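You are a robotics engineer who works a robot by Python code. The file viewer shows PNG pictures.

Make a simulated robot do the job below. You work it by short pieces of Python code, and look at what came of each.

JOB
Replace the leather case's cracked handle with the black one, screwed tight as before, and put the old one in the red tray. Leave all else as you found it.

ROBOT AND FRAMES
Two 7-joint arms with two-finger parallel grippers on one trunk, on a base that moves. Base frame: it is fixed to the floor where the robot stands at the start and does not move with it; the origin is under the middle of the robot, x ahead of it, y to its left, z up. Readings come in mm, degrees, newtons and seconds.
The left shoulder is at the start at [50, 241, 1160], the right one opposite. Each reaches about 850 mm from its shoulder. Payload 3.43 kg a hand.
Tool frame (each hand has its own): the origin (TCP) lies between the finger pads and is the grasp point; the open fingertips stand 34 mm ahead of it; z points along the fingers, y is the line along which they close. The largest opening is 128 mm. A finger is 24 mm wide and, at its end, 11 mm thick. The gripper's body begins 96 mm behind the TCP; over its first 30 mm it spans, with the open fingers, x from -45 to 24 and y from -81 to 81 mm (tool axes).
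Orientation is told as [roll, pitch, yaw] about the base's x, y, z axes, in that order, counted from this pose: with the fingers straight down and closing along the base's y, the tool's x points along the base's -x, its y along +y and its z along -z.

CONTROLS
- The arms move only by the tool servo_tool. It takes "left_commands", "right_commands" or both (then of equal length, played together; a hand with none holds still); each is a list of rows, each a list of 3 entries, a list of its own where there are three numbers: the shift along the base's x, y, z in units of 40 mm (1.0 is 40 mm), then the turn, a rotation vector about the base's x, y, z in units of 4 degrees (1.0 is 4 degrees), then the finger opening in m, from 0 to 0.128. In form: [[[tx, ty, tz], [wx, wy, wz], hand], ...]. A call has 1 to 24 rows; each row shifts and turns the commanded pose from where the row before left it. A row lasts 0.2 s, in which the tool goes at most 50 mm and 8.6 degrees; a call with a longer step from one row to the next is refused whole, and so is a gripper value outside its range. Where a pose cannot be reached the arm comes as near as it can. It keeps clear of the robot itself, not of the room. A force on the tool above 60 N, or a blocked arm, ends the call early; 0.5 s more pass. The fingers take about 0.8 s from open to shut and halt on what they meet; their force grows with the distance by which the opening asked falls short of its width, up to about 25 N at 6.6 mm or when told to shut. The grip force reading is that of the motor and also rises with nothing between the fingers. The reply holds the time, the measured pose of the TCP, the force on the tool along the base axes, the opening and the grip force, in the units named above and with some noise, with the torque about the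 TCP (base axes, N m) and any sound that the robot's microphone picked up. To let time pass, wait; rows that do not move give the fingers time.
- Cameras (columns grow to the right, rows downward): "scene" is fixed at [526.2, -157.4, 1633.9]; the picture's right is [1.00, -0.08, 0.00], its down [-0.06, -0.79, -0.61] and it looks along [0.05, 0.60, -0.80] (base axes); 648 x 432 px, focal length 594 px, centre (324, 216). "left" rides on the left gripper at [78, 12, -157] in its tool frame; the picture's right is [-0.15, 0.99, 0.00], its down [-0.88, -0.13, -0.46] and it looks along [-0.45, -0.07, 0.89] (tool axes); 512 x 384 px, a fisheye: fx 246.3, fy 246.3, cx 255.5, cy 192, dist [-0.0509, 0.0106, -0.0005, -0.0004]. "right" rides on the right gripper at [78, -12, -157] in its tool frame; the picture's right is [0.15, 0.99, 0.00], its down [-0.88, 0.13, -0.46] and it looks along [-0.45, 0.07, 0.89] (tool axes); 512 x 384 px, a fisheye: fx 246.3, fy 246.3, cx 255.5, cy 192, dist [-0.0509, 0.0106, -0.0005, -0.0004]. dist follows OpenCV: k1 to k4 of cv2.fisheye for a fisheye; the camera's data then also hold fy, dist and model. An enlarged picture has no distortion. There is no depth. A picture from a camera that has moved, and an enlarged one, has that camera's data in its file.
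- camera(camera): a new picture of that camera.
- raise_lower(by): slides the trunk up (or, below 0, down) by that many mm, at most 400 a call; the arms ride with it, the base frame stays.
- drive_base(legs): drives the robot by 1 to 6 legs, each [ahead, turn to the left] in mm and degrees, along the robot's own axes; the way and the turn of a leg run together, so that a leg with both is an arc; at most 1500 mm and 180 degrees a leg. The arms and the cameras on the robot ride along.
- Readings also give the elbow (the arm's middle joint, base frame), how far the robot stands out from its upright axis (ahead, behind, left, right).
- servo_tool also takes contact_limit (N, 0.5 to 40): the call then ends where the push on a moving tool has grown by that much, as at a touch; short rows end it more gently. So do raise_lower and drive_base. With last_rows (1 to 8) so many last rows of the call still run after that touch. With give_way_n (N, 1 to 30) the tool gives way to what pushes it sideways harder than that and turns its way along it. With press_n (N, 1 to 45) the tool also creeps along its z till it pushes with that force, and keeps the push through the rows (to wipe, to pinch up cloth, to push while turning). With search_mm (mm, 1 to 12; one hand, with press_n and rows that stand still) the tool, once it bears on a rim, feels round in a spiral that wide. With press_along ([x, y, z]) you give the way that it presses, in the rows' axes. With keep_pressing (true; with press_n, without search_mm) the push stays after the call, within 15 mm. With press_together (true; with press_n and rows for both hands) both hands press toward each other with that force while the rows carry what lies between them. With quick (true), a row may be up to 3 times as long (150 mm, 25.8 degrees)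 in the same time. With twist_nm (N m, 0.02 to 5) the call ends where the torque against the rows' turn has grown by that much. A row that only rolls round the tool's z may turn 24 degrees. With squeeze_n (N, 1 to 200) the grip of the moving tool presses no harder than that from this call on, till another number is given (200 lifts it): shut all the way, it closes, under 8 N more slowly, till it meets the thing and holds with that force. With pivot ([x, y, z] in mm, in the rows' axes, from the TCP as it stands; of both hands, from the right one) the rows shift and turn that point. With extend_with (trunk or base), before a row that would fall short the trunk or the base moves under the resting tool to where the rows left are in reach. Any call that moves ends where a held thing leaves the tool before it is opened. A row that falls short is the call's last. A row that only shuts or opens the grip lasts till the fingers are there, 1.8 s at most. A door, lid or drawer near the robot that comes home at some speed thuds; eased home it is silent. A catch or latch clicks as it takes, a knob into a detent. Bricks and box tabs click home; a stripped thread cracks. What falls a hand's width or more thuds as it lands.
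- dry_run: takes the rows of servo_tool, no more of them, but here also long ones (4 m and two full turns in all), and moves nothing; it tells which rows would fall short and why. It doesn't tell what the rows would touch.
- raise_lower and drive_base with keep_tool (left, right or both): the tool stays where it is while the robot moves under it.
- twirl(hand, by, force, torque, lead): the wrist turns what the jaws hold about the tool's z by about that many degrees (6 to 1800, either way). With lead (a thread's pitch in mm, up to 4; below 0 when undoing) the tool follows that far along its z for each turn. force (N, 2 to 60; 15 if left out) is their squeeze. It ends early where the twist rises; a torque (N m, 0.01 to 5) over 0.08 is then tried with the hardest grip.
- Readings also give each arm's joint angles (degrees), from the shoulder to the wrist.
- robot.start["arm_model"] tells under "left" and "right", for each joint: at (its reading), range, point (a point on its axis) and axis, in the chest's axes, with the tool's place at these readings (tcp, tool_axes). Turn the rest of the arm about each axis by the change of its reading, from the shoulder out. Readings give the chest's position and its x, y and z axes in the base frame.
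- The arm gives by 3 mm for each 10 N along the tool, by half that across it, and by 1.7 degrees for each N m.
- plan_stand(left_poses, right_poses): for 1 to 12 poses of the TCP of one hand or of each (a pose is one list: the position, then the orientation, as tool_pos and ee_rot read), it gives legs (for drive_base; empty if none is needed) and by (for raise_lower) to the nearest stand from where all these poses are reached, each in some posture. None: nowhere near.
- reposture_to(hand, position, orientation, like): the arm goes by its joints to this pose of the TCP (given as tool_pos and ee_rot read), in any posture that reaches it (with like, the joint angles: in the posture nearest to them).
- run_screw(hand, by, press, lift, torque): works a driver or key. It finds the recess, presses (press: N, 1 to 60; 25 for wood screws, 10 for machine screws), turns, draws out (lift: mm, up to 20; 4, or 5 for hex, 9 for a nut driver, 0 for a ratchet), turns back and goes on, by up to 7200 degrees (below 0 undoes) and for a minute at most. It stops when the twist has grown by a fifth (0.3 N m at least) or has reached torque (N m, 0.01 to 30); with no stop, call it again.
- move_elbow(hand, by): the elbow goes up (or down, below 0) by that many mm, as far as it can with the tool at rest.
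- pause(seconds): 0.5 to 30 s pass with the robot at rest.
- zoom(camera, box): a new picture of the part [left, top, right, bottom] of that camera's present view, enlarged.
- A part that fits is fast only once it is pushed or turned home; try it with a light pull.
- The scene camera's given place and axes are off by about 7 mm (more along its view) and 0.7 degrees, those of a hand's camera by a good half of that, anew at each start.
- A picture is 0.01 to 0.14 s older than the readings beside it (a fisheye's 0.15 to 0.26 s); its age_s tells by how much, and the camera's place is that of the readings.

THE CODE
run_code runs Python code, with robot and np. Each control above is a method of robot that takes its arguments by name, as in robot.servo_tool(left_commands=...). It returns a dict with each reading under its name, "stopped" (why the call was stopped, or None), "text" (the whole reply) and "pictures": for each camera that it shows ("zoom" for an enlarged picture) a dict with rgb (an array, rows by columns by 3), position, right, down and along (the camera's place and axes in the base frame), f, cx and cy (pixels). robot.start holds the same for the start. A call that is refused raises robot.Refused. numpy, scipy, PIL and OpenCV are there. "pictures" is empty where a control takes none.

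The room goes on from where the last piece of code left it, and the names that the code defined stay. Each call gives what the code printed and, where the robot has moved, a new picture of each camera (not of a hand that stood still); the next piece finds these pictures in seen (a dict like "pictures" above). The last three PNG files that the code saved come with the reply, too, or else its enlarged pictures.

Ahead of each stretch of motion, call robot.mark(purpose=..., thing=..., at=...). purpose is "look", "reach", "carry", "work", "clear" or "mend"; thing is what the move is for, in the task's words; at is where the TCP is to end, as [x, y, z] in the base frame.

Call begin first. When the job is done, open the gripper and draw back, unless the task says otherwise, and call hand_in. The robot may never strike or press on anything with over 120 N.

Request:
begin()

```text
The code runs in /workdir/runs/start0.
t: 0.0
left_tool_pos: [295.4, 326.1, 1144.3]
left_ee_rot: [-0.1, 0.0, 0.1]
left_contact_force: [0.2, 0.1, 0.1]
left_moment: [0.01, -0.04, 0.01]
left_finger_gap: 127.8
left_gripper_force: 0.0
left_joint angles: [5.6, 122.9, 23.8, 119.9, -46.8, 95.7, -142.3]
left_elbow: [46.8, 496.3, 1334.9]
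right_tool_pos: [367.0, 58.0, 1110.2]
right_ee_rot: [0.0, -0.1, 0.0]
right_contact_force: [0.3, 0.4, -0.4]
right_moment: [-0.02, 0.0, 0.0]
right_finger_gap: 128.2
right_gripper_force: 0.1
right_joint angles: [107.8, 1.1, -75.2, 85.4, 107.2, -105.8, 89.0]
right_elbow: [344.9, -230.4, 1259.5]
trunk travel left (down, up): [-331.0, 70.0]
robot x, y, heading: [2.6, -1.6, 0.0]
stands out: [418.0, 280.0, 572.0, 296.0]
chest position: [-0.2, -0.2, 1160.8]
chest axes: [[1.0, 0.0, 0.0], [0.0, 1.0, 0.0], [0.0, 0.0, 1.0]]
at 0 s; pictures: scene, right, left
```

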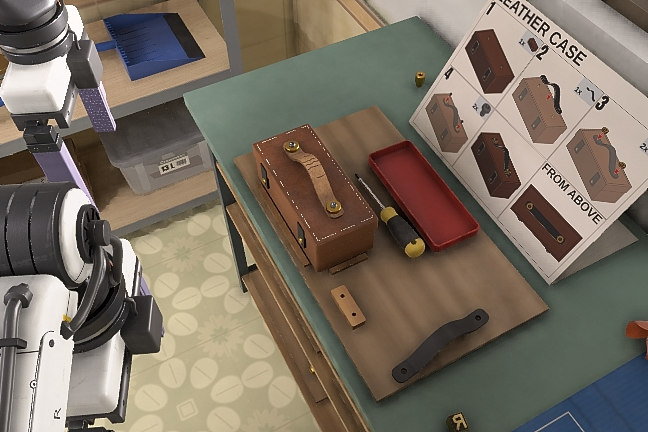

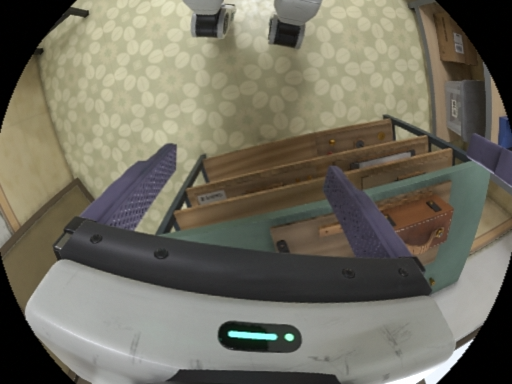

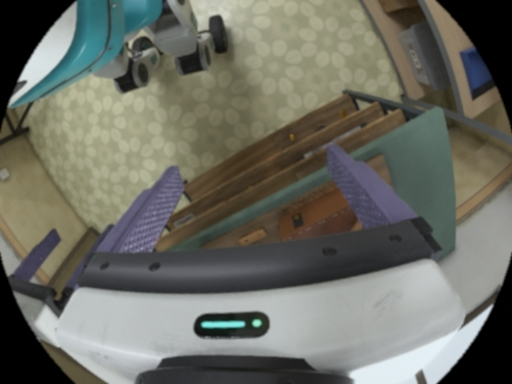

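```python
from PIL import Image
import json
def save(p,name):
    Image.fromarray(p['rgb']).save(name)
print(robot.start.keys())
for k,v in robot.start['pictures'].items():
    print(k,{a:b for a,b in v.items() if a!='rgb'})
print(robot.start['arm_model'])
z1=robot.zoom(camera='scene',box=[400,0,648,290])['pictures']['zoom']; save(z1,'z1.png')
z2=robot.zoom(camera='scene',box=[230,110,410,280])['pictures']['zoom']; save(z2,'z2.png')
z3=robot.zoom(camera='scene',box=[310,260,520,410])['pictures']['zoom']; save(z3,'z3.png')
print({a:b for a,b in z1.items() if a!='rgb'}, z1['rgb'].shape)
```

```text
dict_keys(['stopped', 'text', 't', 'left_tool_pos', 'left_ee_rot', 'left_contact_force', 'left_moment', 'left_finger_gap', 'left_gripper_force', 'left_joint angles', 'left_elbow', 'right_tool_pos', 'right_ee_rot', 'right_contact_force', 'right_moment', 'right_finger_gap', 'right_gripper_force', 'right_joint angles', 'right_elbow', 'trunk travel left (down, up)', 'robot x, y, heading', 'stands out', 'chest position', 'chest axes', 'pictures', 'arm_model'])
scene {'position': array([ 526.2, -157.4, 1633.9]), 'right': array([ 0.997 , -0.0775,  0.    ]), 'down': array([-0.0616, -0.7927, -0.6065]), 'along': array([ 0.047 ,  0.6047, -0.7951]), 'f': 593.5, 'cx': 324.0, 'cy': 216.0, 'age_s': 0.098}
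right {'position': array([ 289.4,   45.2, 1269.3]), 'right': array([-0.1475,  0.989 ,  0.0011]), 'down': array([0.8808, 0.1308, 0.4551]), 'along': array([ 0.4499,  0.0682, -0.8904]), 'f': 246.3, 'cx': 255.5, 'cy': 192.0, 'fy': 246.3, 'dist': array([-0.0509,  0.0106, -0.0005, -0.0004]), 'model': 'fisheye', 'age_s': 0.209}
left {'position': array([ 219.1,  339. , 1301.5]), 'right': array([ 1.467e-01,  9.892e-01, -1.000e-04]), 'down': array([ 0.8803, -0.1305,  0.4561]), 'along': array([ 0.4512, -0.0671, -0.8899]), 'f': 246.3, 'cx': 255.5, 'cy': 192.0, 'fy': 246.3, 'dist': array([-0.0509,  0.0106, -0.0005, -0.0004]), 'model': 'fisheye', 'age_s': 0.163}
{'left': {'at': [5.58, 122.87, 23.79, 119.92, -46.83, 95.74, -142.28], 'range': [[-66.0, 170.0], [-23.0, 147.0], [-147.0, 147.0], [2.0, 144.0], [-164.0, 164.0], [-115.0, 115.0], [-172.0, 172.0]], 'point': [[50.0, 176.7, 0.0], [50.0, 241.1, 0.0], [45.1, 319.3, 50.2], [51.2, 497.1, 176.0], [134.6, 451.1, 199.2], [295.2, 326.9, 219.6], [295.2, 326.9, 164.6]], 'axis': [[0.0, -1.0, 0.0], [0.9953, 0.0, 0.0972], [0.0528, -0.8399, -0.5401], [0.4763, 0.4966, -0.7257], [-0.7871, 0.6087, -0.1], [0.6118, 0.791, 0.0001], [0.0, -0.0001, 1.0]], 'slides': [False, False, False, False, False, False, False], 'tcp': [295.2, 326.9, -16.4], 'tool_axes': [[-1.0, 0.0, 0.0], [0.0, 1.0, 0.0001], [0.0, 0.0001, -1.0]]}, 'right': {'at': [107.82, 1.1, -75.25, 85.36, 107.23, -105.78, 89.0], 'range': [[-66.0, 170.0], [-23.0, 147.0], [-147.0, 147.0], [2.0, 144.0], [-164.0, 164.0], [-115.0, 115.0], [-172.0, 172.0]], 'point': [[50.0, -176.8, 0.0], [50.0, -241.2, 0.0], [138.5, -242.9, 28.5], [343.9, -227.7, 99.8], [364.5, -137.3, 131.6], [368.0, 59.0, 187.1], [368.0, 59.0, 132.1]], 'axis': [[0.0, -1.0, 0.0], [0.3061, 0.0, -0.952], [0.9518, -0.0191, 0.306], [-0.3006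, -0.2546, 0.9191], [0.0168, 0.9621, 0.272], [0.9998, -0.0175, 0.0], [0.0, 0.0, -1.0]], 'slides': [False, False, False, False, False, False, False], 'tcp': [368.0, 59.0, -48.9], 'tool_axes': [[-1.0, 0.0, 0.0], [0.0, 1.0, 0.0], [0.0, 0.0, -1.0]]}}
{'position': array([ 526.2, -157.4, 1633.9]), 'right': array([ 0.997 , -0.0775,  0.    ]), 'down': array([-0.0616, -0.7927, -0.6065]), 'along': array([ 0.047 ,  0.6047, -0.7951]), 'f': 884.0, 'cx': 165.4, 'cy': 321.8, 'age_s': 0.098} (432, 648, 3)
at 0 s; pictures: z1.png, z2.png, z3.png
```

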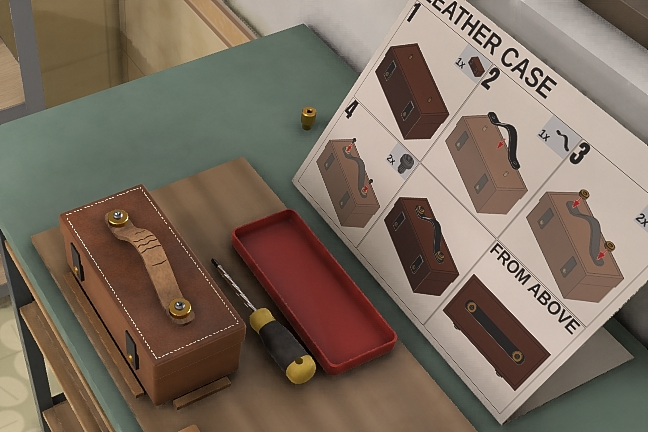

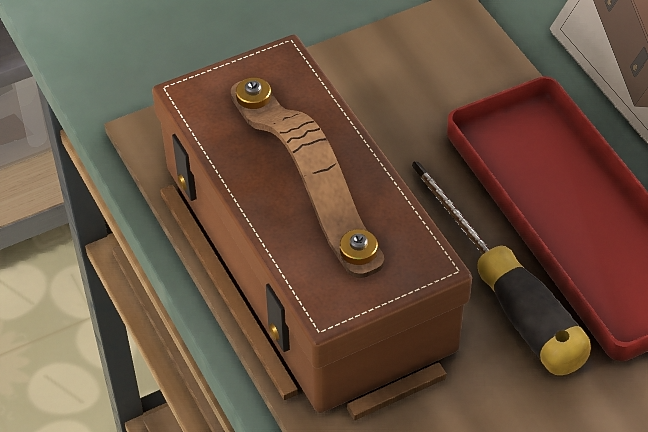

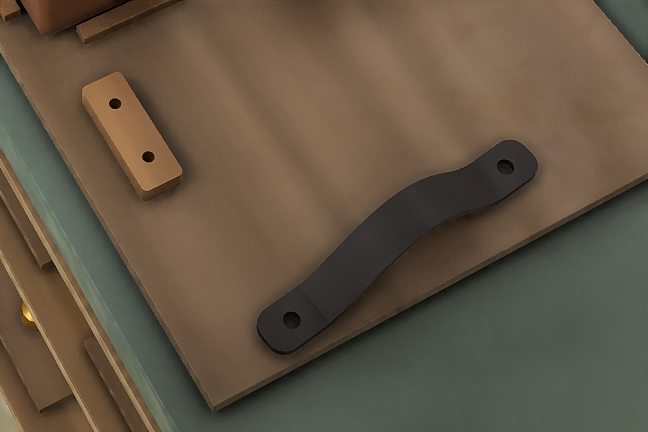

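```python
def zoom(cam,box,name=None):
    p=robot.zoom(camera=cam,box=box)['pictures']['zoom']
    if name: save(p,name)
    return p
za=zoom('scene',[500,20,648,130],'z1.png')
zb=zoom('scene',[410,80,530,200],'z2.png')
zc=zoom('scene',[500,110,648,270],'z3.png')
```

```text
at 0 s; pictures: z1.png, z2.png, z3.png
```

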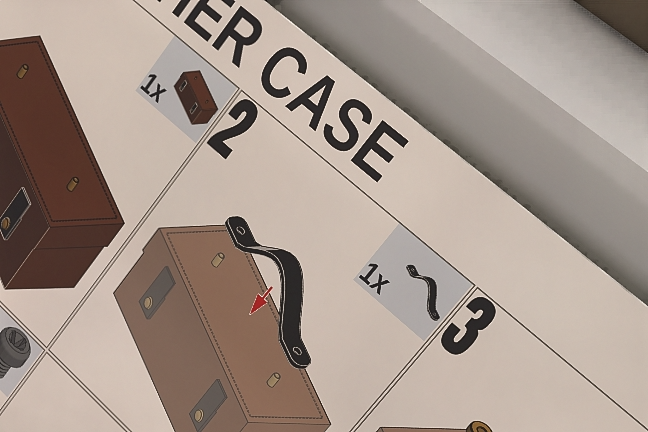

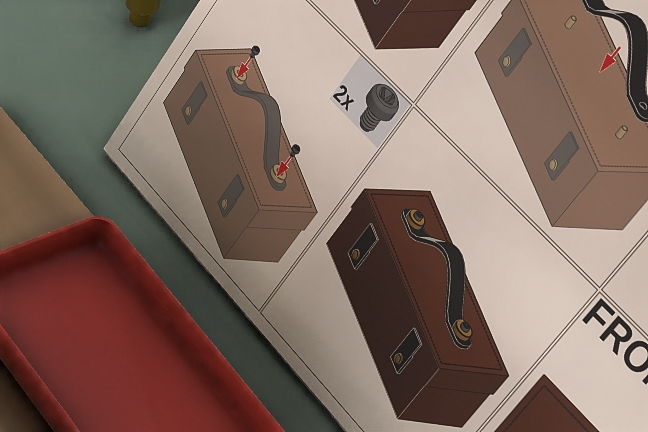

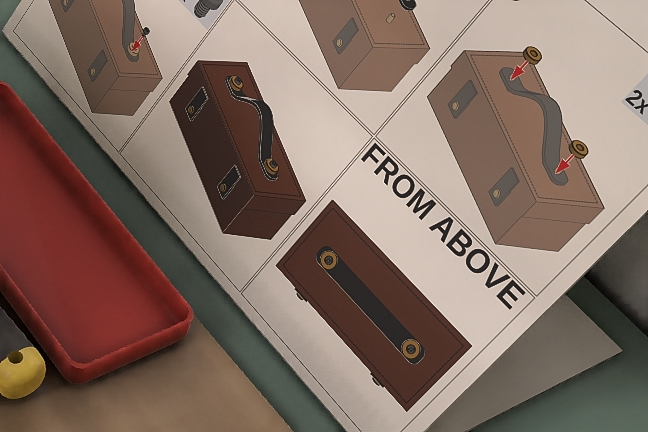

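```python
zs1=zoom('scene',[265,129,319,165],'z1.png')
zs2=zoom('scene',[306,190,360,226],'z2.png')
zs3=zoom('scene',[340,165,394,201],'z3.png')
for p in (zs1,zs2,zs3): print({a:b for a,b in p.items() if a!='rgb'})
```

```text
{'position': array([ 526.2, -157.4, 1633.9]), 'right': array([ 0.997 , -0.0775,  0.    ]), 'down': array([-0.0616, -0.7927, -0.6065]), 'along': array([ 0.047 ,  0.6047, -0.7951]), 'f': 7121.5, 'cx': 708.0, 'cy': 1044.0, 'age_s': 0.098}
{'position': array([ 526.2, -157.4, 1633.9]), 'right': array([ 0.997 , -0.0775,  0.    ]), 'down': array([-0.0616, -0.7927, -0.6065]), 'along': array([ 0.047 ,  0.6047, -0.7951]), 'f': 7121.5, 'cx': 216.0, 'cy': 312.0, 'age_s': 0.098}
{'position': array([ 526.2, -157.4, 1633.9]), 'right': array([ 0.997 , -0.0775,  0.    ]), 'down': array([-0.0616, -0.7927, -0.6065]), 'along': array([ 0.047 ,  0.6047, -0.7951]), 'f': 7121.5, 'cx': -192.0, 'cy': 612.0, 'age_s': 0.098}
at 0 s; pictures: z1.png, z2.png, z3.png
```

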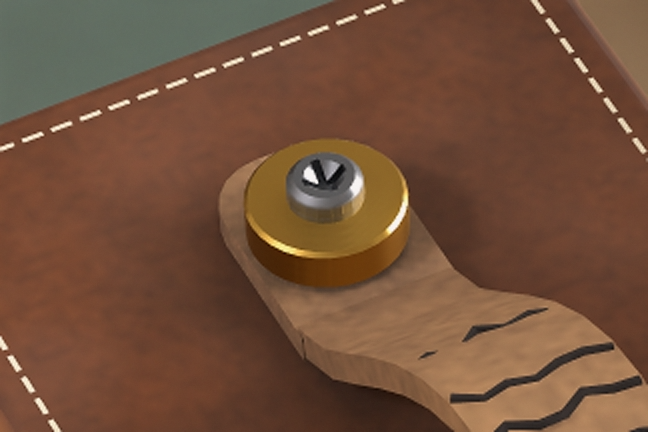

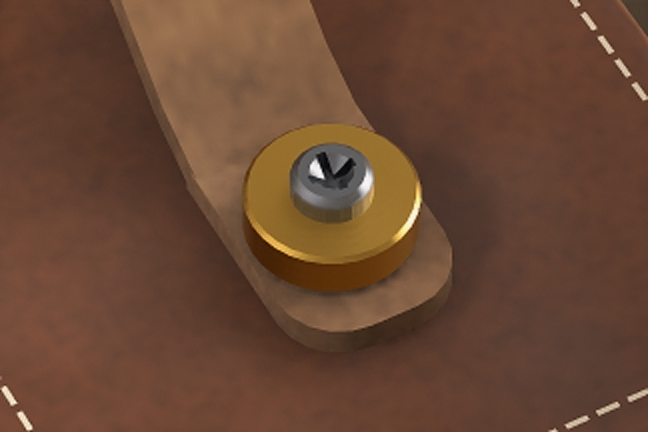

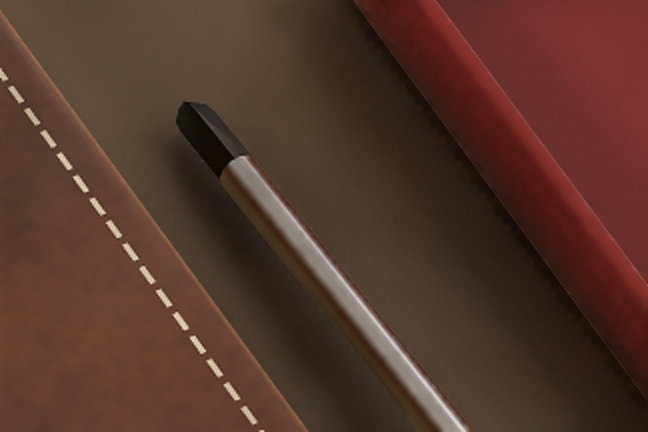

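```python
from scipy.spatial.transform import Rotation as Rot
import cv2
np.set_printoptions(precision=2,suppress=True,linewidth=160)
def meta(p): return {a:b for a,b in p.items() if a!='rgb'}
zr1=zoom('right',[370,185,480,268],'z1.png')
zr2=zoom('right',[260,195,370,268],'z2.png')
zl1=zoom('left',[220,170,380,260],'z3.png')
for p in (zr1,zr2,zl1): print(meta(p),p['rgb'].shape)
```

```text
{'position': array([ 289.4,   45.2, 1269.3]), 'right': array([-0.15,  0.99,  0.  ]), 'down': array([0.88, 0.13, 0.46]), 'along': array([ 0.45,  0.07, -0.89]), 'f': 522.5, 'cx': -265.5, 'cy': 135.5, 'age_s': 0.209} (512, 512, 3)
{'position': array([ 289.4,   45.2, 1269.3]), 'right': array([-0.15,  0.99,  0.  ]), 'down': array([0.88, 0.13, 0.46]), 'along': array([ 0.45,  0.07, -0.89]), 'f': 1000.4, 'cx': -18.4, 'cy': 73.9, 'age_s': 0.209} (512, 512, 3)
{'position': array([ 219.1,  339. , 1301.5]), 'right': array([ 0.15,  0.99, -0.  ]), 'down': array([ 0.88, -0.13,  0.46]), 'along': array([ 0.45, -0.07, -0.89]), 'f': 699.6, 'cx': 104.6, 'cy': 179.4, 'age_s': 0.163} (512, 512, 3)
at 0 s; pictures: z1.png, z2.png, z3.png
```

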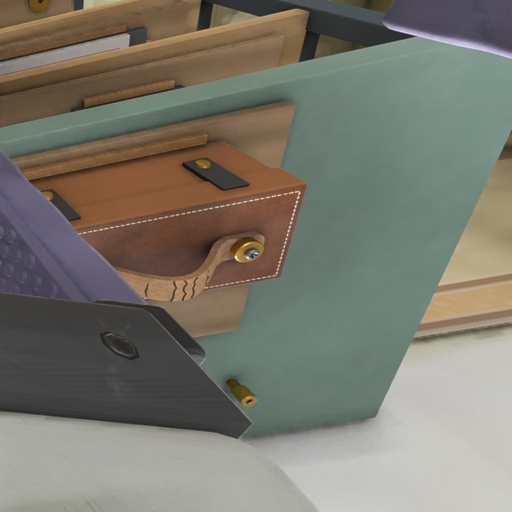

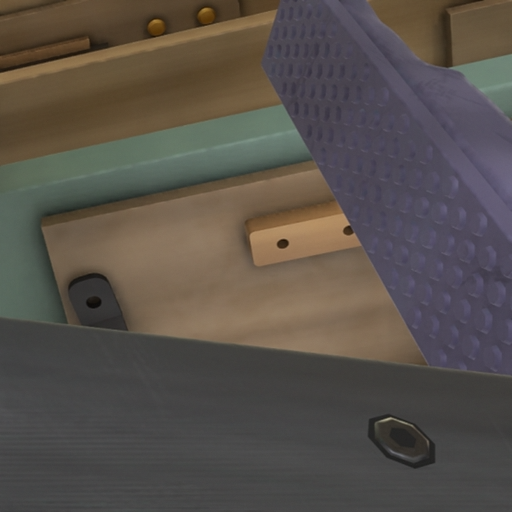

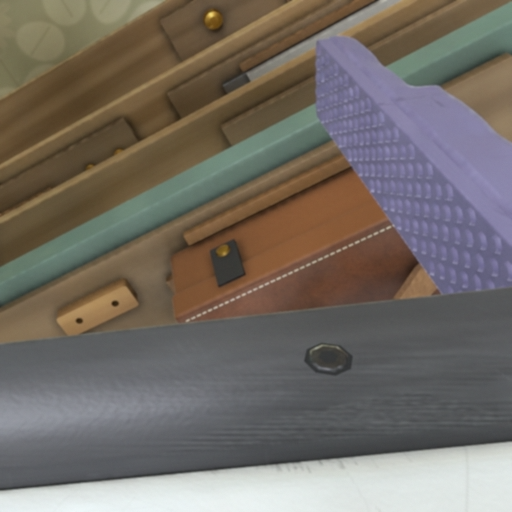

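```python
def ray(p,u,v):
    x=(u-p['cx'])/p['f']; y=(v-p['cy'])/p.get('fy',p['f'])
    if p.get('model')=='fisheye':
        K=np.array([[p['f'],0,p['cx']],[0,p['fy'],p['cy']],[0,0,1]])
        x,y=cv2.fisheye.undistortPoints(np.array([[[u,v]]],float),K,np.array(p['dist'],float))[0,0]
    d=np.array(p['right'])*x+np.array(p['down'])*y+np.array(p['along'])
    return np.array(p['position'],float),d/np.linalg.norm(d)
def tri(*rays):
    A=np.zeros((3,3));b=np.zeros(3)
    for o,d in rays:
        M=np.eye(3)-np.outer(d,d);A+=M;b+=M@o
    X=np.linalg.solve(A,b)
    return X,[round(float(np.linalg.norm(np.cross(X-o,d))),2) for o,d in rays]
def onz(p,u,v,z):
    o,d=ray(p,u,v); return o+d*(z-o[2])/d[2]
def proj(p,X):
    d=np.array(X,float)-p['position']; c=np.array([d@p['right'],d@p['down'],d@p['along']])
    if p.get('model')=='fisheye':
        r=np.hypot(c[0],c[1]); th=np.arctan2(r,c[2]); k=p['dist']
        td=th*(1+k[0]*th**2+k[1]*th**4+k[2]*th**6+k[3]*th**8)
        return np.array([p['cx']+p['f']*td*c[0]/r,p['cy']+p['f']*td*c[1]/r])
    return np.array([p['cx']+p['f']*c[0]/c[2],p['cy']+p['f']*c[1]/c[2]])
print('screwA',tri(ray(zs1,325,175),ray(zr1,253,254)))
print('hole near',tri(ray(z3,148,157),ray(zr2,282.5,244),ray(zl1,79,320.5)))
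print('hole far',tri(ray(z3,115,104),ray(zr2,348.5,230),ray(zl1,115,303)))
print('hole near rl',tri(ray(zr2,282.5,244),ray(zl1,79,320.5)))
print('hole near sr',tri(ray(z3,148,157),ray(zr2,282.5,244)))
print('black hole1',tri(ray(z3,291,320),ray(zr2,94,302)))
print('board corner',tri(ray(z3,214,406),ray(zr2,42,226)))
print('board corner2',tri(ray(z2,106,122),ray(zr1,296,104)))
print('case corner far',tri(ray(z2,164,87),ray(zr1,301,190)))
print('case corner far2',tri(ray(z2,292,39),ray(zr1,277,274)))
print('case corner near',tri(ray(z2,319,332),ray(zl1,186,321)))
```

```text
screwA (array([528.13, 560.99, 896.44]), [2.52, 2.52])
hole near (array([601.29, 263.68, 816.83]), [7.31, 2.86, 4.59])
hole far (array([587.07, 297.28, 816.57]), [7.15, 2.95, 4.39])
hole near rl (array([597.32, 260.46, 817.99]), [0.38, 0.38])
hole near sr (array([605.84, 269.91, 808.7 ]), [4.39, 4.39])
black hole1 (array([668.2 , 174.46, 802.86]), [5.22, 5.22])
board corner (array([623.71, 135.68, 795.87]), [5.49, 5.49])
board corner2 (array([414.47, 639.73, 786.2 ]), [1.85, 1.85])
case corner far (array([466.22, 582.62, 879.  ]), [1.51, 1.51])
case corner far2 (array([557.71, 620.45, 880.42]), [2.32, 2.32])
case corner near (array([554.08, 353.54, 894.45]), [5.24, 5.24])
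at 0 s; pictures: none, as the robot has not moved
```

```python
for i in range(4):
    r=robot.camera(camera='right'); p=r['pictures']['right']
    print(r['text'][:300]); print(p['position'],p['right']*1000,p['along']*1000)
S0=robot.start['pictures']['scene']
th0=np.radians(22.6)
def uv(X): return np.array([X[0]*np.cos(th0)+X[1]*np.sin(th0),-X[0]*np.sin(th0)+X[1]*np.cos(th0),X[2]])
def xy(U): return np.array([U[0]*np.cos(th0)-U[1]*np.sin(th0),U[0]*np.sin(th0)+U[1]*np.cos(th0),U[2]])
for n,p,u,v,z in [('scrA',zs1,325,175,902),('scrB',zs2,332,167,902),('tip',zs3,184,102,812),('butt',z2,575,368,815),('neck',z2,489,250,815),
  ('bh1',z3,291,320,805),('bh2',z3,506,167,805),('blk1',z3,148,157,815),('blk2',z3,115,104,815),
  ('tray1',S0,368,155,815),('tray2',S0,410,140,815),('tray3',S0,481,230,815),('tray4',S0,436,250,815),
  ('bench FL',S0,183,95,792),('bench F',S0,373,431,792),('bench BL',S0,417,16,792),('card1',S0,408,122,792),('card2',S0,549,284,792),
  ('brass',S0,420,85,792),('die',S0,458,425,792),('board1',S0,233,157,800),('board2',S0,379,399,800),('board3',S0,549,307,800),('board4',S0,378,106,800),('shelf foot',S0,105,240,0),('shelf foot2',S0,218,200,0)]:
    X=onz(p,u,v,z); print(n,X,uv(X))
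zd=zoom('scene',[345,165,445,265],'z1.png')
ze=zoom('scene',[372,202,432,262],'z2.png')
zf=zoom('right',[150,0,360,130],'z3.png')
```

```text
taken
[ 289.4   45.2 1269.3] [-147.5  989.     1.1] [ 449.9   68.2 -890.4]
taken
[ 289.4   45.2 1269.3] [-147.5  989.     1.1] [ 449.9   68.2 -890.4]
taken
[ 289.4   45.2 1269.3] [-147.5  989.     1.1] [ 449.9   68.2 -890.4]
taken
[ 289.4   45.2 1269.3] [-147.5  989.     1.1] [ 449.9   68.2 -890.4]
scrA [527.11 558.77 902.  ] [701.37 313.3  902.  ]
scrB [586.5  421.93 902.  ] [703.61 164.14 902.  ]
tip [639.97 561.4  812.  ] [806.57 272.35 812.  ]
butt [724.53 372.83 815.  ] [812.17  65.77 815.  ]
neck [682.36 473.9  815.  ] [812.08 175.29 815.  ]
bh1 [669.22 179.11 805.  ] [686.66 -91.82 805.  ]
bh2 [798.53 255.84 805.  ] [835.53 -70.67 805.  ]
blk1 [605.73 271.55 815.  ] [663.58  17.92 815.  ]
blk2 [591.25 305.1  815.  ] [663.1   54.46 815.  ]
tray1 [668.4  603.01 815.  ] [848.81 299.84 815.  ]
tray2 [753.75 635.87 815.  ] [940.23 297.38 815.  ]
tray3 [839.11 414.73 815.  ] [934.06  60.42 815.  ]
tray4 [754.76 380.08 815.  ] [842.87  60.84 815.  ]
bench FL [303.89 826.53 792.  ] [598.18 646.28 792.  ]
bench F [614.97 100.73 792.  ] [ 606.45 -143.34  792.  ]
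bench BL [ 845.43 1067.83  792.  ] [1190.87  660.94  792.  ]
card1 [764.5  708.88 792.  ] [978.21 360.65 792.  ]
card2 [933.14 314.38 792.  ] [982.3  -68.36 792.  ]
brass [808.68 819.34 792.  ] [1061.45  445.65  792.  ]
die [735.21  99.72 792.  ] [ 717.07 -190.47  792.  ]
board1 [413.   631.76 800.  ] [624.07 424.53 800.  ]
board2 [628.43 142.41 800.  ] [ 634.9  -110.03  800.  ]
board3 [916.37 268.69 800.  ] [ 949.26 -104.1   800.  ]
board4 [708.36 752.08 800.  ] [942.99 422.11 800.  ]
shelf foot [-118.45 1041.16    0.  ] [ 290.76 1006.73    0.  ]
shelf foot2 [ 254.69 1185.2     0.  ] [690.6  996.31   0.  ]
at 0 s; pictures: z1.png, z2.png, z3.png
```

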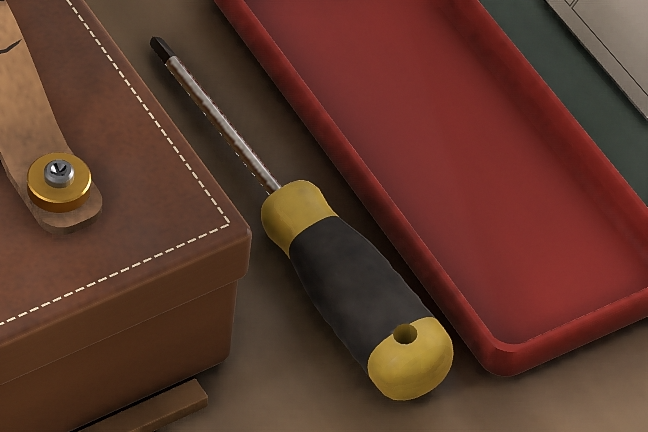

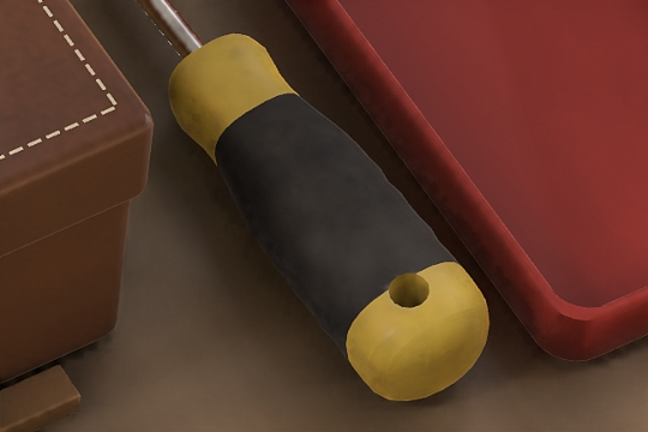

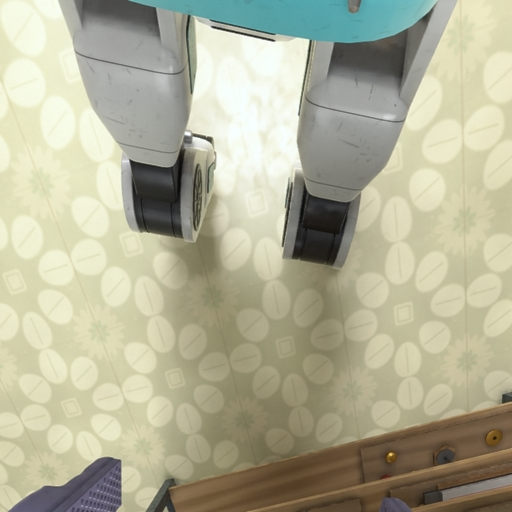

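```python
zg=zoom('scene',[0,20,160,200],'z1.png')
zh=zoom('left',[0,200,110,320],'z2.png')
zi=zoom('scene',[0,160,200,380],'z3.png')
AM=robot.start['arm_model']
def fk(side,q,full=False):
    m=AM[side]; R=np.eye(3); t=np.zeros(3); pts=[]
    for i in range(7):
        p=np.array(m['point'][i]); a=np.array(m['axis'][i]); a=a/np.linalg.norm(a)
        pts.append(R@p+t)
        Ri=Rot.from_rotvec(a*np.radians(q[i]-m['at'][i])).as_matrix()
        t=R@(p-Ri@p)+t; R=R@Ri
    P=R@np.array(m['tcp'])+t; Rt=R@np.array(m['tool_axes']).T
    return (P,Rt,pts) if full else (P,Rt)
for s in ('left','right'):
    m=AM[s]; pt=np.array(m['point'])
    print(s,fk(s,robot.start[s+'_joint angles'])[0],np.linalg.norm(pt[3]-pt[1]),np.linalg.norm(pt[5]-pt[3]),np.linalg.norm(pt[5]-m['tcp']))
for i in range(4):
    r=robot.pause(seconds=0.5); print(r['right_tool_pos'],r['right_ee_rot'],r['left_tool_pos'],r['left_ee_rot'],r['robot x, y, heading'],r['chest position'],r['right_joint angles'])
print(r['text'])
p=robot.camera(camera='right')['pictures']['right'];print(p['position'],p['right']*1000,p['along']*1000)
```

```text
left [295.34 326.73 -16.16] 310.6661230324285 300.6742423288035 236.0
right [367.86  59.03 -48.81] 310.6758761152851 300.664247957751 236.0
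[366.9, 58.0, 1110.2] [0.0, -0.1, 0.0] [295.4, 326.1, 1144.4] [-0.1, 0.0, 0.1] [2.6, -1.6, 0.0] [-0.2, -0.2, 1160.8] [107.8, 1.1, -75.3, 85.4, 107.2, -105.8, 89.0]
[366.9, 58.0, 1110.2] [0.0, -0.1, 0.0] [295.4, 326.1, 1144.4] [-0.1, 0.0, 0.1] [2.6, -1.6, 0.0] [-0.2, -0.2, 1160.8] [107.8, 1.1, -75.2, 85.4, 107.2, -105.8, 89.0]
[367.0, 58.0, 1110.2] [0.0, -0.1, 0.0] [295.4, 326.1, 1144.3] [-0.1, 0.0, 0.1] [2.6, -1.6, 0.0] [-0.2, -0.2, 1160.8] [107.8, 1.1, -75.2, 85.4, 107.2, -105.8, 89.0]
[367.0, 58.0, 1110.2] [0.0, -0.1, 0.0] [295.4, 326.1, 1144.3] [-0.1, 0.0, 0.1] [2.6, -1.6, 0.0] [-0.2, -0.2, 1160.8] [107.8, 1.1, -75.2, 85.4, 107.2, -105.8, 89.0]
t: 2.0
left_tool_pos: [295.4, 326.1, 1144.3]
left_ee_rot: [-0.1, 0.0, 0.1]
left_contact_force: [0.1, -0.6, 0.3]
left_mean force: [-0.17, -0.07, -0.07]
left_moment: [0.03, 0.0, 0.02]
left_finger_gap: 127.8
left_gripper_force: 0.1
left_joint angles: [5.6, 122.9, 23.8, 119.9, -46.8, 95.7, -142.3]
left_elbow: [46.8, 496.3, 1334.9]
right_tool_pos: [367.0, 58.0, 1110.2]
right_ee_rot: [0.0, -0.1, 0.0]
right_contact_force: [0.3, 0.3, 0.2]
right_mean force: [-0.14, -0.12, 0.05]
right_moment: [-0.01, 0.01, -0.01]
right_finger_gap: 128.2
right_gripper_force: 0.1
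right_joint angles: [107.8, 1.1, -75.2, 85.4, 107.2, -105.8, 89.0]
right_elbow: [344.9, -230.4, 1259.5]
trunk travel left (down, up): [-331.0, 70.0]
robot x, y, heading: [2.6, -1.6, 0.0]
stands out: [418.0, 280.0, 572.0, 296.0]
chest position: [-0.2, -0.2, 1160.8]
chest axes: [[1.0, 0.0, 0.0], [0.0, 1.0, 0.0], [0.0, 0.0, 1.0]]
[ 289.4   45.2 1269.3] [-147.5  989.     1.2] [ 449.9   68.2 -890.4]
at 2 s; pictures: scene, z1.png, z2.png, z3.png
```

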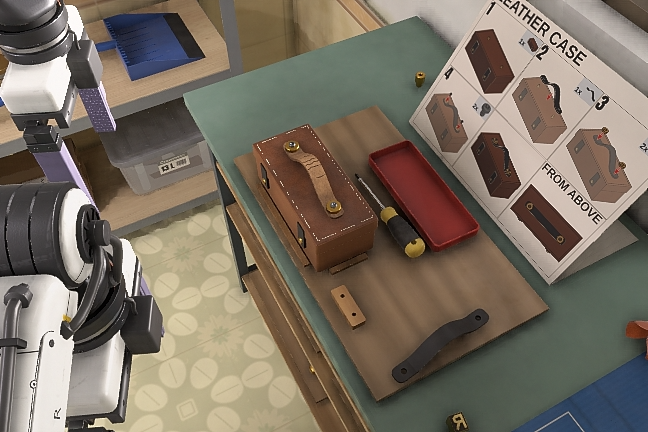

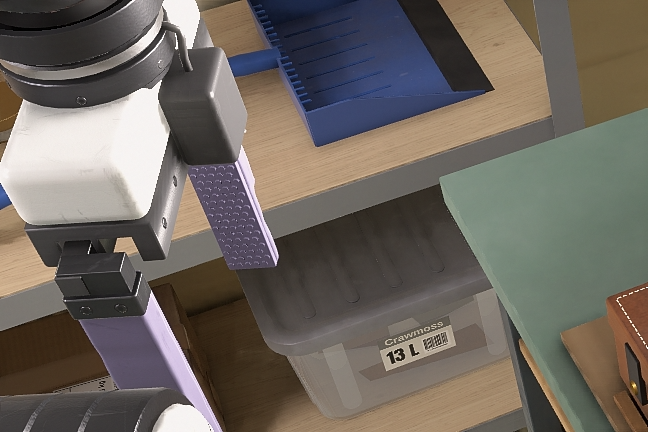

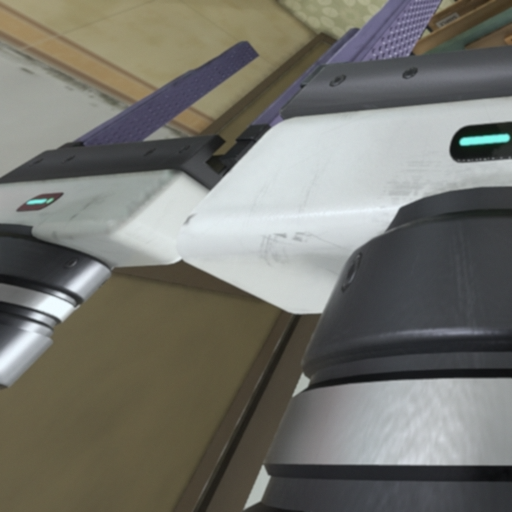

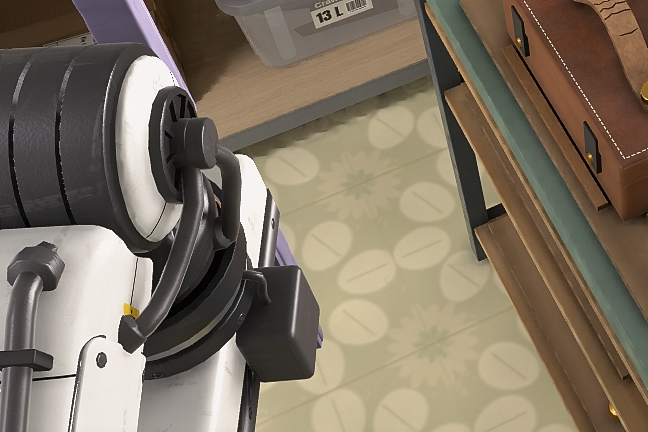

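```python
R0p=robot.start['pictures']['right']; L0p=robot.start['pictures']['left']
print('wheel R',onz(zf,160,238,70),'wheel L',onz(zf,315,265,70),onz(zf,352,240,70),onz(zf,125,210,70))
zj=zoom('left',[330,0,500,150],'z1.png')
zk=zoom('scene',[60,0,330,300],'z2.png')
zm=zoom('right',[370,40,512,190],'z3.png')
```

```text
wheel R [ 117.27 -215.62   70.  ] wheel L [115.13 164.21  70.  ] [ 52.92 241.76  70.  ] [  75.88 -298.79   70.  ]
at 2 s; pictures: z1.png, z2.png, z3.png
```

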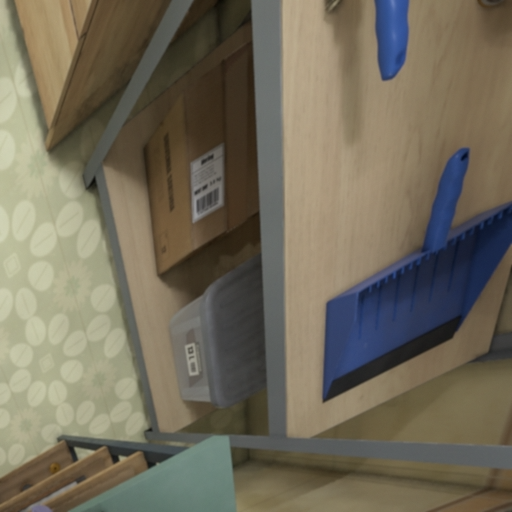

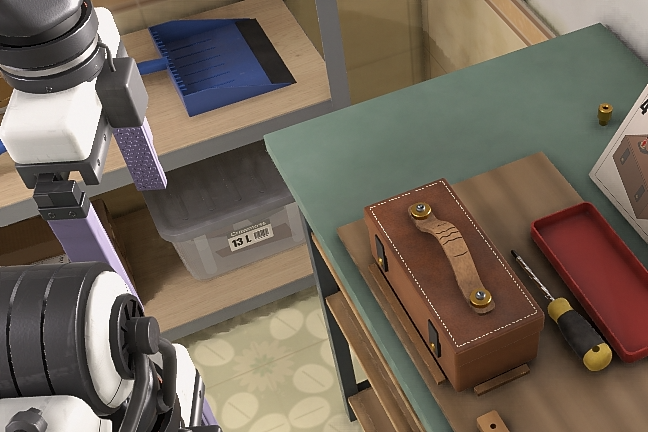

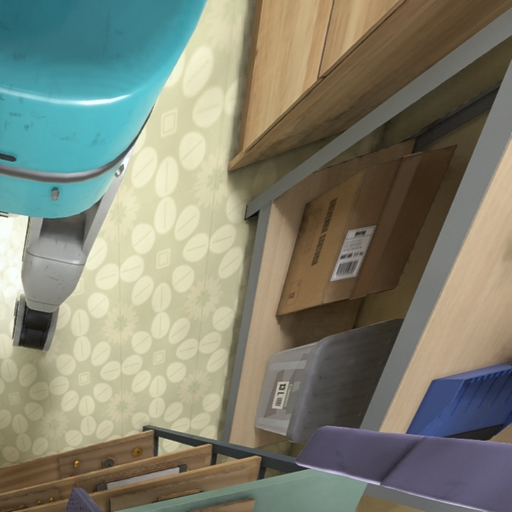

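```python
print('rack foot1',uv(onz(zj,86,187,0)),uv(onz(zm,245,218,0)))
print('rack foot2',uv(onz(zj,146,436,0)))
print('cabinet',uv(onz(zj,47,150,0)),uv(onz(zm,228,170,0)))
print('bench foot',uv(onz(zj,58,438,0)),uv(onz(zm,143,428,0)))
print('shelf corner',uv(tri(ray(zj,288,436),ray(zk,329,98))[0]))
from scipy.optimize import least_squares
R00=np.diag([-1.,1,-1])
def Rz(d): return Rot.from_euler('z',d,degrees=True).as_matrix()
def Ry(d): return Rot.from_euler('y',d,degrees=True).as_matrix()
def Rx(d): return Rot.from_euler('x',d,degrees=True).as_matrix()
def rpy2R(rpy): return Rot.from_euler('xyz',rpy,degrees=True).as_matrix()@R00
def R2rpy(R): return Rot.from_matrix(R@R00).as_euler('xyz',degrees=True)
def ik(side,P,R,q0,w=0.02):
    rg=np.array(AM[side]['range']); q0=np.clip(np.array(q0,float),rg[:,0]+1,rg[:,1]-1)
    def f(q):
        p,r=fk(side,q)
        return np.r_[p-P,300*Rot.from_matrix(r@R.T).as_rotvec(),w*(q-q0)]
    s=least_squares(f,q0,bounds=(rg[:,0],rg[:,1]))
    return s.x,np.linalg.norm(s.fun[:6])
C=np.array([300,250,1160.])
qr=robot.start['right_joint angles']; ql=robot.start['left_joint angles']
for n,U,R in [('drv',(812,150,838),Rz(90)@R00),('drv-',(812,150,838),Rz(-90)@R00),('A',(701,313,932),R00),('B',(704,164,932),R00),('blk',(663,18,850),R00),('tray',(891,180,850),Rz(90)@R00),('black',(761,-81,850),Rz(8)@R00),
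   ('ho',(790,240,1070),Rz(30)@Ry(-90)@Rz(180)@R00),('ho2',(790,240,1070),Rz(30)@Ry(-90)@R00),('ho3',(790,240,1070),Ry(-90)@Rz(180)@R00),('ho4',(790,240,1070),Ry(-90)@R00)]:
    q,e=ik('right',np.array(U)-C,R,[80,10,-60,60,90,-80,0]); print(n,q.round(0),round(e,1),(fk('right',q,True)[2][3]+C).round(0))
for n,U,R in [('A',(701,313,1085),R00),('B',(704,164,1085),R00),('ho',(790,240,1130),R00),('ho up',(790,240,1210),R00)]:
    q,e=ik('left',np.array(U)-C,R,ql); print('L',n,q.round(0),round(e,1),(fk('left',q,True)[2][3]+C).round(0))
```

```text
rack foot1 [-33.95 951.84  -0.  ] [-41.33 944.44   0.  ]
rack foot2 [820.14 953.01   0.  ]
cabinet [-169.55  871.49   -0.  ] [-178.58  863.77    0.  ]
bench foot [622.73 608.99   0.  ] [622.18 600.51   0.  ]
shelf corner [784.87 932.38 586.93]
drv [ 75.  23. -83.  81.  76. -89. -33.] 0.0 [ 634.  -92. 1085.]
drv- [  59.   17.  -58.   81.   56. -104.  141.] 0.0 [ 613.  -67. 1013.]
A [  80.    1.  -77.   89.   79. -102.   85.] 0.0 [ 656.   21. 1110.]
B [  77.   28.  -73.  109.   82. -103.   79.] 0.0 [ 627. -119. 1101.]
blk [ 60.  57. -71. 124.  73. -93.  64.] 0.0 [ 512. -242. 1075.]
tray [ 79.   6. -82.  49.  77. -88. -48.] 0.0 [ 655.   -5. 1102.]
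black [ 65.  59. -70.  99.  77. -90.  29.] 0.0 [ 511. -248. 1092.]
ho [ 41.  35. -62. 134. 164.  55.  63.] 0.1 [ 530. -155.  967.]
ho2 [ 10.   5. -30. 134.   2. -49.   8.] 0.0 [418.  -9. 857.]
ho3 [ 125.  -11. -133.  124.   33. -103.  -29.] 0.0 [ 604.   85. 1323.]
ho4 [  63.   14.  -87.  124.  -28. -106.   78.] 0.0 [ 621.  -49. 1020.]
L A [ -65.  147.   90.  107.  -66.   92. -104.] 38.6 [ 596.  643. 1274.]
L B [-66. 147.  90. 113. -67.  76. -99.] 151.9 [ 597.  643. 1270.]
L ho [ -64.  147.   90.   99.  -67.   86. -112.] 123.1 [ 594.  643. 1277.]
L ho up [ -56.  147.   90.   94.  -60.   89. -115.] 139.0 [ 574.  643. 1312.]
at 2 s; pictures: none, as the robot has not moved
```

```python
def legs_end(legs,st=(0,0,0)):
    x,y,h=st; h=np.radians(h)
    for a,t in legs:
        t=np.radians(t)
        if abs(t)<1e-9: x+=a*np.cos(h);y+=a*np.sin(h)
        else:
            Rr=a/t; x+=Rr*(np.sin(h+t)-np.sin(h)); y-=Rr*(np.cos(h+t)-np.cos(h)); h+=t
    return np.array([x,y,np.degrees(h)])
tg=xy((310,220,0))
s=least_squares(lambda p:(legs_end([[60,p[0]],[p[1],0],[60,23-p[0]]])-[tg[0],tg[1],23])[:2],[60,250]).x
legs=[[60,float(s[0])],[float(s[1]),0],[60,float(23-s[0])]]; print(legs)
robot.mark(purpose='reach',thing='leather case on the bench',at=[float(a) for a in xy((677,278,1110))])
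last=robot.drive_base(legs=legs); print(last['text'])
```

```text
[[60, 65.86591548551297], [274.33251557093837, 0], [60, -42.86591548551297]]
t: 9.1
left_tool_pos: [346.8, 737.7, 1143.7]
left_ee_rot: [0.0, -0.1, 23.0]
left_contact_force: [-0.2, -0.5, -0.3]
left_moment: [0.01, 0.02, -0.05]
left_finger_gap: 127.8
left_gripper_force: 0.0
left_joint angles: [5.6, 122.9, 23.9, 119.9, -46.8, 95.8, -142.2]
left_elbow: [54.4, 801.6, 1334.7]
right_tool_pos: [519.5, 520.8, 1112.3]
right_ee_rot: [0.1, 0.0, 22.9]
right_contact_force: [-0.3, 0.4, -0.6]
right_moment: [0.02, -0.02, 0.02]
right_finger_gap: 128.2
right_gripper_force: 0.1
right_joint angles: [107.8, 1.1, -75.2, 85.4, 107.2, -105.8, 89.0]
right_elbow: [610.4, 248.4, 1260.1]
trunk travel left (down, up): [-331.0, 70.0]
robot x, y, heading: [201.8, 321.5, 23.0]
stands out: [418.0, 280.0, 572.0, 296.0]
chest position: [203.6, 322.3, 1161.0]
chest axes: [[0.9203, 0.3912, -0.0002], [-0.3912, 0.9203, 0.0001], [0.0002, 0.0, 1.0]]
at 9 s; pictures: scene, right, left
```

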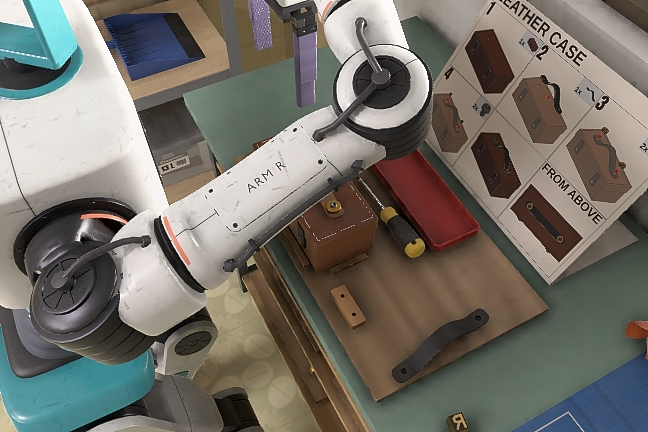

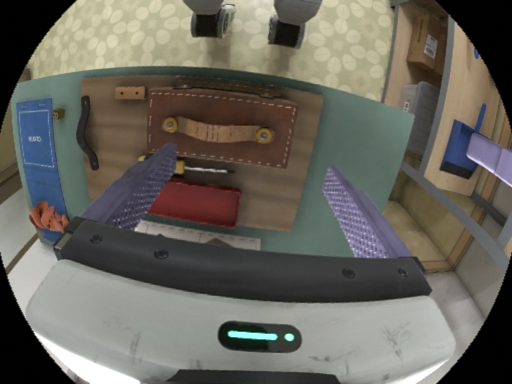

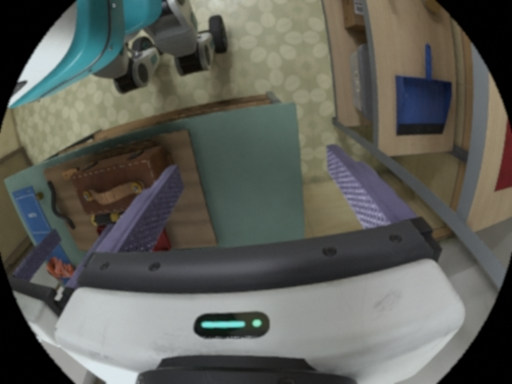

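```python
P1=dict(seen); rd1=last
def zat(cam,X,half,name=None,base=None):
    b=(base or seen)[cam] if not (base is None and cam not in seen) else robot.camera(camera=cam)['pictures'][cam]
    c=proj(b,X)
    hx=half*(1.5 if cam=='scene' else 1)
    W,H=(648,432) if cam=='scene' else (512,384)
    box=[max(0,c[0]-hx),max(0,c[1]-half),min(W,c[0]+hx),min(H,c[1]+half)]
    return zoom(cam,[int(round(a)) for a in box],name)
def montage(ps,name,cols=None,scale=1):
    ims=[p['rgb'] if isinstance(p,dict) else p for p in ps]
    h=max(i.shape[0] for i in ims); w=max(i.shape[1] for i in ims); cols=cols or len(ims)
    rows=(len(ims)+cols-1)//cols
    M=np.zeros((rows*h,cols*w,3),np.uint8)
    for k,i in enumerate(ims): M[(k//cols)*h:(k//cols)*h+i.shape[0],(k%cols)*w:(k%cols)*w+i.shape[1]]=i
    if scale!=1: M=cv2.resize(M,None,fx=scale,fy=scale,interpolation=cv2.INTER_CUBIC)
    Image.fromarray(M).save(name)
A=xy((701,313,902));B=xy((704,164,902))
r1A=zat('right',A,18);r1B=zat('right',B,18);montage([r1A,r1B],'z1.png')
l1A=zat('left',A,18);l1B=zat('left',B,18);montage([l1A,l1B],'z2.png')
r1K=zat('right',xy((663,36,815)),20); r1H=zat('right',xy((761,-81,805)),42); montage([r1K,r1H],'z3.png')
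for p in (r1A,r1B,l1A,l1B,r1K,r1H): print(meta(p))
for s in ('left','right'):
    R=rpy2R(rd1[s+'_ee_rot']); print(s,R.T@(P1[s]['position']-rd1[s+'_tool_pos']),R.T@P1[s]['right']*1000,R.T@P1[s]['along']*1000)
    R=rpy2R(robot.start[s+'_ee_rot']); p=robot.start['pictures'][s]; print(s,R.T@(p['position']-robot.start[s+'_tool_pos']),R.T@p['right']*1000,R.T@p['along']*1000)
```

```text
{'position': array([ 452. ,  478.8, 1268.4]), 'right': array([-0.52,  0.85,  0.  ]), 'down': array([0.76, 0.46, 0.45]), 'along': array([ 0.39,  0.24, -0.89]), 'f': 1910.0, 'cx': 107.0, 'cy': 630.1, 'age_s': 0.214}
{'position': array([ 452. ,  478.8, 1268.4]), 'right': array([-0.52,  0.85,  0.  ]), 'down': array([0.76, 0.46, 0.45]), 'along': array([ 0.39,  0.24, -0.89]), 'f': 1910.0, 'cx': 885.5, 'cy': 732.5, 'age_s': 0.214}
{'position': array([ 271.5,  719.8, 1301.2]), 'right': array([-0.25,  0.97,  0.  ]), 'down': array([0.86, 0.22, 0.46]), 'along': array([ 0.44,  0.11, -0.89]), 'f': 1910.0, 'cx': 1204.9, 'cy': 246.9, 'age_s': 0.168}
{'position': array([ 271.5,  719.8, 1301.2]), 'right': array([-0.25,  0.97,  0.  ]), 'down': array([0.86, 0.22, 0.46]), 'along': array([ 0.44,  0.11, -0.89]), 'f': 1910.0, 'cx': 1804.5, 'cy': 156.1, 'age_s': 0.168}
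{'position': array([ 452. ,  478.8, 1268.4]), 'right': array([-0.52,  0.85,  0.  ]), 'down': array([0.76, 0.46, 0.45]), 'along': array([ 0.39,  0.24, -0.89]), 'f': 1871.4, 'cx': 1358.9, 'cy': 1100.9, 'age_s': 0.214}
{'position': array([ 452. ,  478.8, 1268.4]), 'right': array([-0.52,  0.85,  0.  ]), 'down': array([0.76, 0.46, 0.45]), 'along': array([ 0.39,  0.24, -0.89]), 'f': 717.0, 'cx': 891.5, 'cy': 474.9, 'age_s': 0.214}
left [  76.03   12.95 -157.63] [-146.37  989.25    0.16] [-449.1   -66.47  890.99]
left [  76.28   12.76 -157.22] [-148.43  988.94   -1.63] [-451.08  -66.33  890.02]
right [  78.52  -12.15 -156.12] [148.81 988.95   0.83] [-449.22   66.83  890.92]
right [  77.32  -12.8  -159.24] [147.5  989.    -1.36] [-448.35   68.2   891.18]
at 9 s; pictures: z1.png, z2.png, z3.png
```

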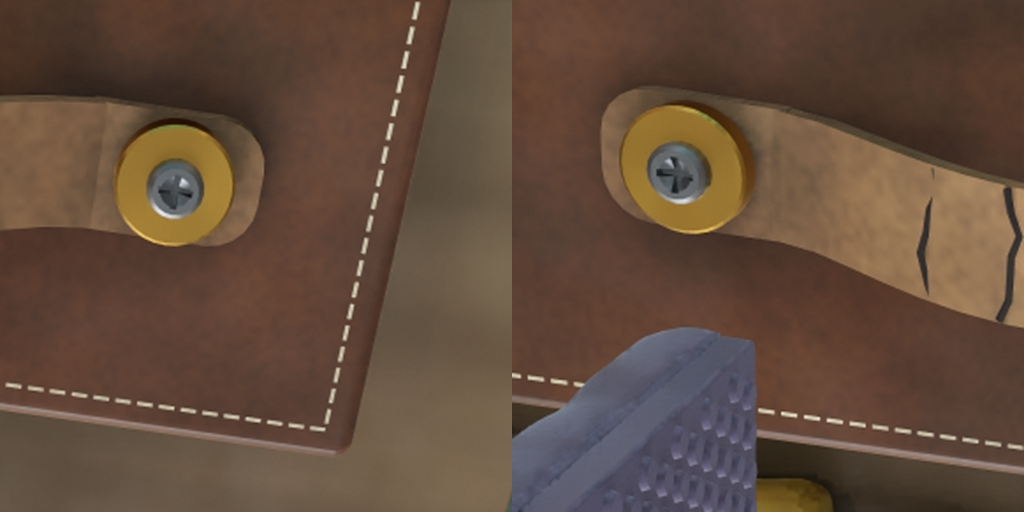

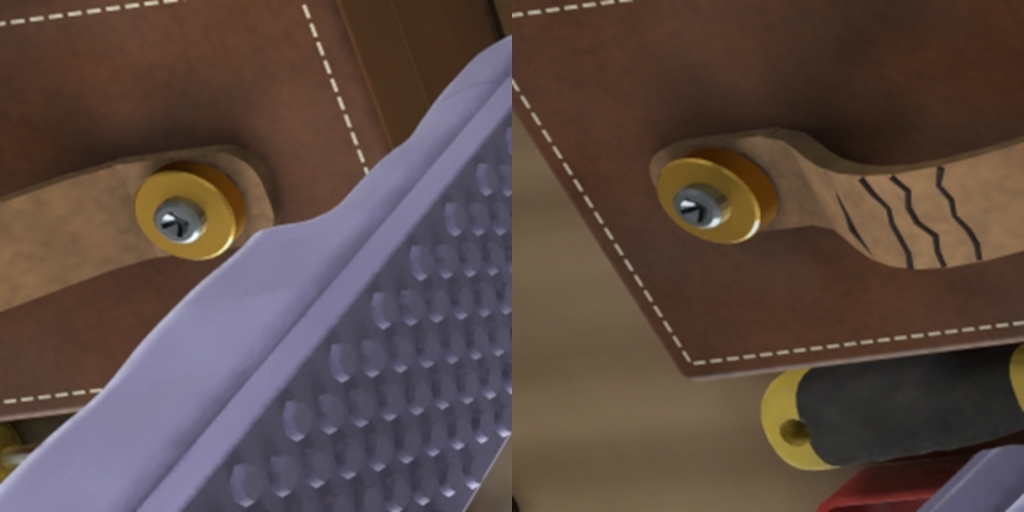

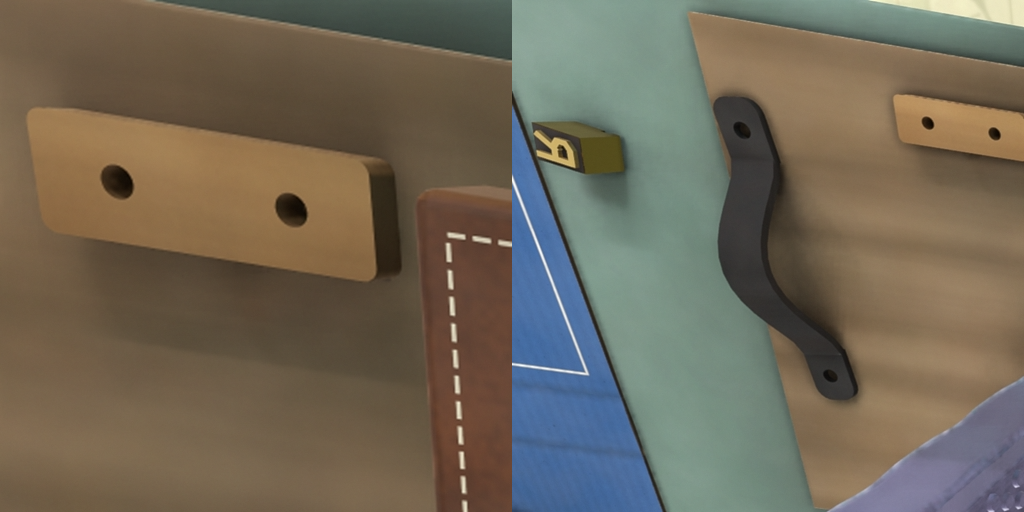

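```python
def toolpose(r,s): return np.array(r[s+'_tool_pos'],float),rpy2R(r[s+'_ee_rot'])
def draw(p,pts,col=(255,0,0),r=3):
    im=p['rgb'].copy() 
    for X in pts:
        c=proj(p,X)-0.5
        if np.all(np.abs(c)<5000): cv2.circle(im,(int(c[0]*16),int(c[1]*16)),r*16,col,1,cv2.LINE_AA,4)
    return im
FT={}
for s,n in (('right','z1.png'),('left','z2.png')):
    P,R=toolpose(rd1,s); ims=[]
    for sg in (-1,1):
        p=zat(s,P+R@[0,sg*64,30],16); FT[s,sg]=p
        ims.append(draw(p,[P+R@[x,sg*y,34] for x in (-12,12) for y in (64,75)]))
    montage(ims,n)
```

```text
at 9 s; pictures: z1.png, z2.png
```

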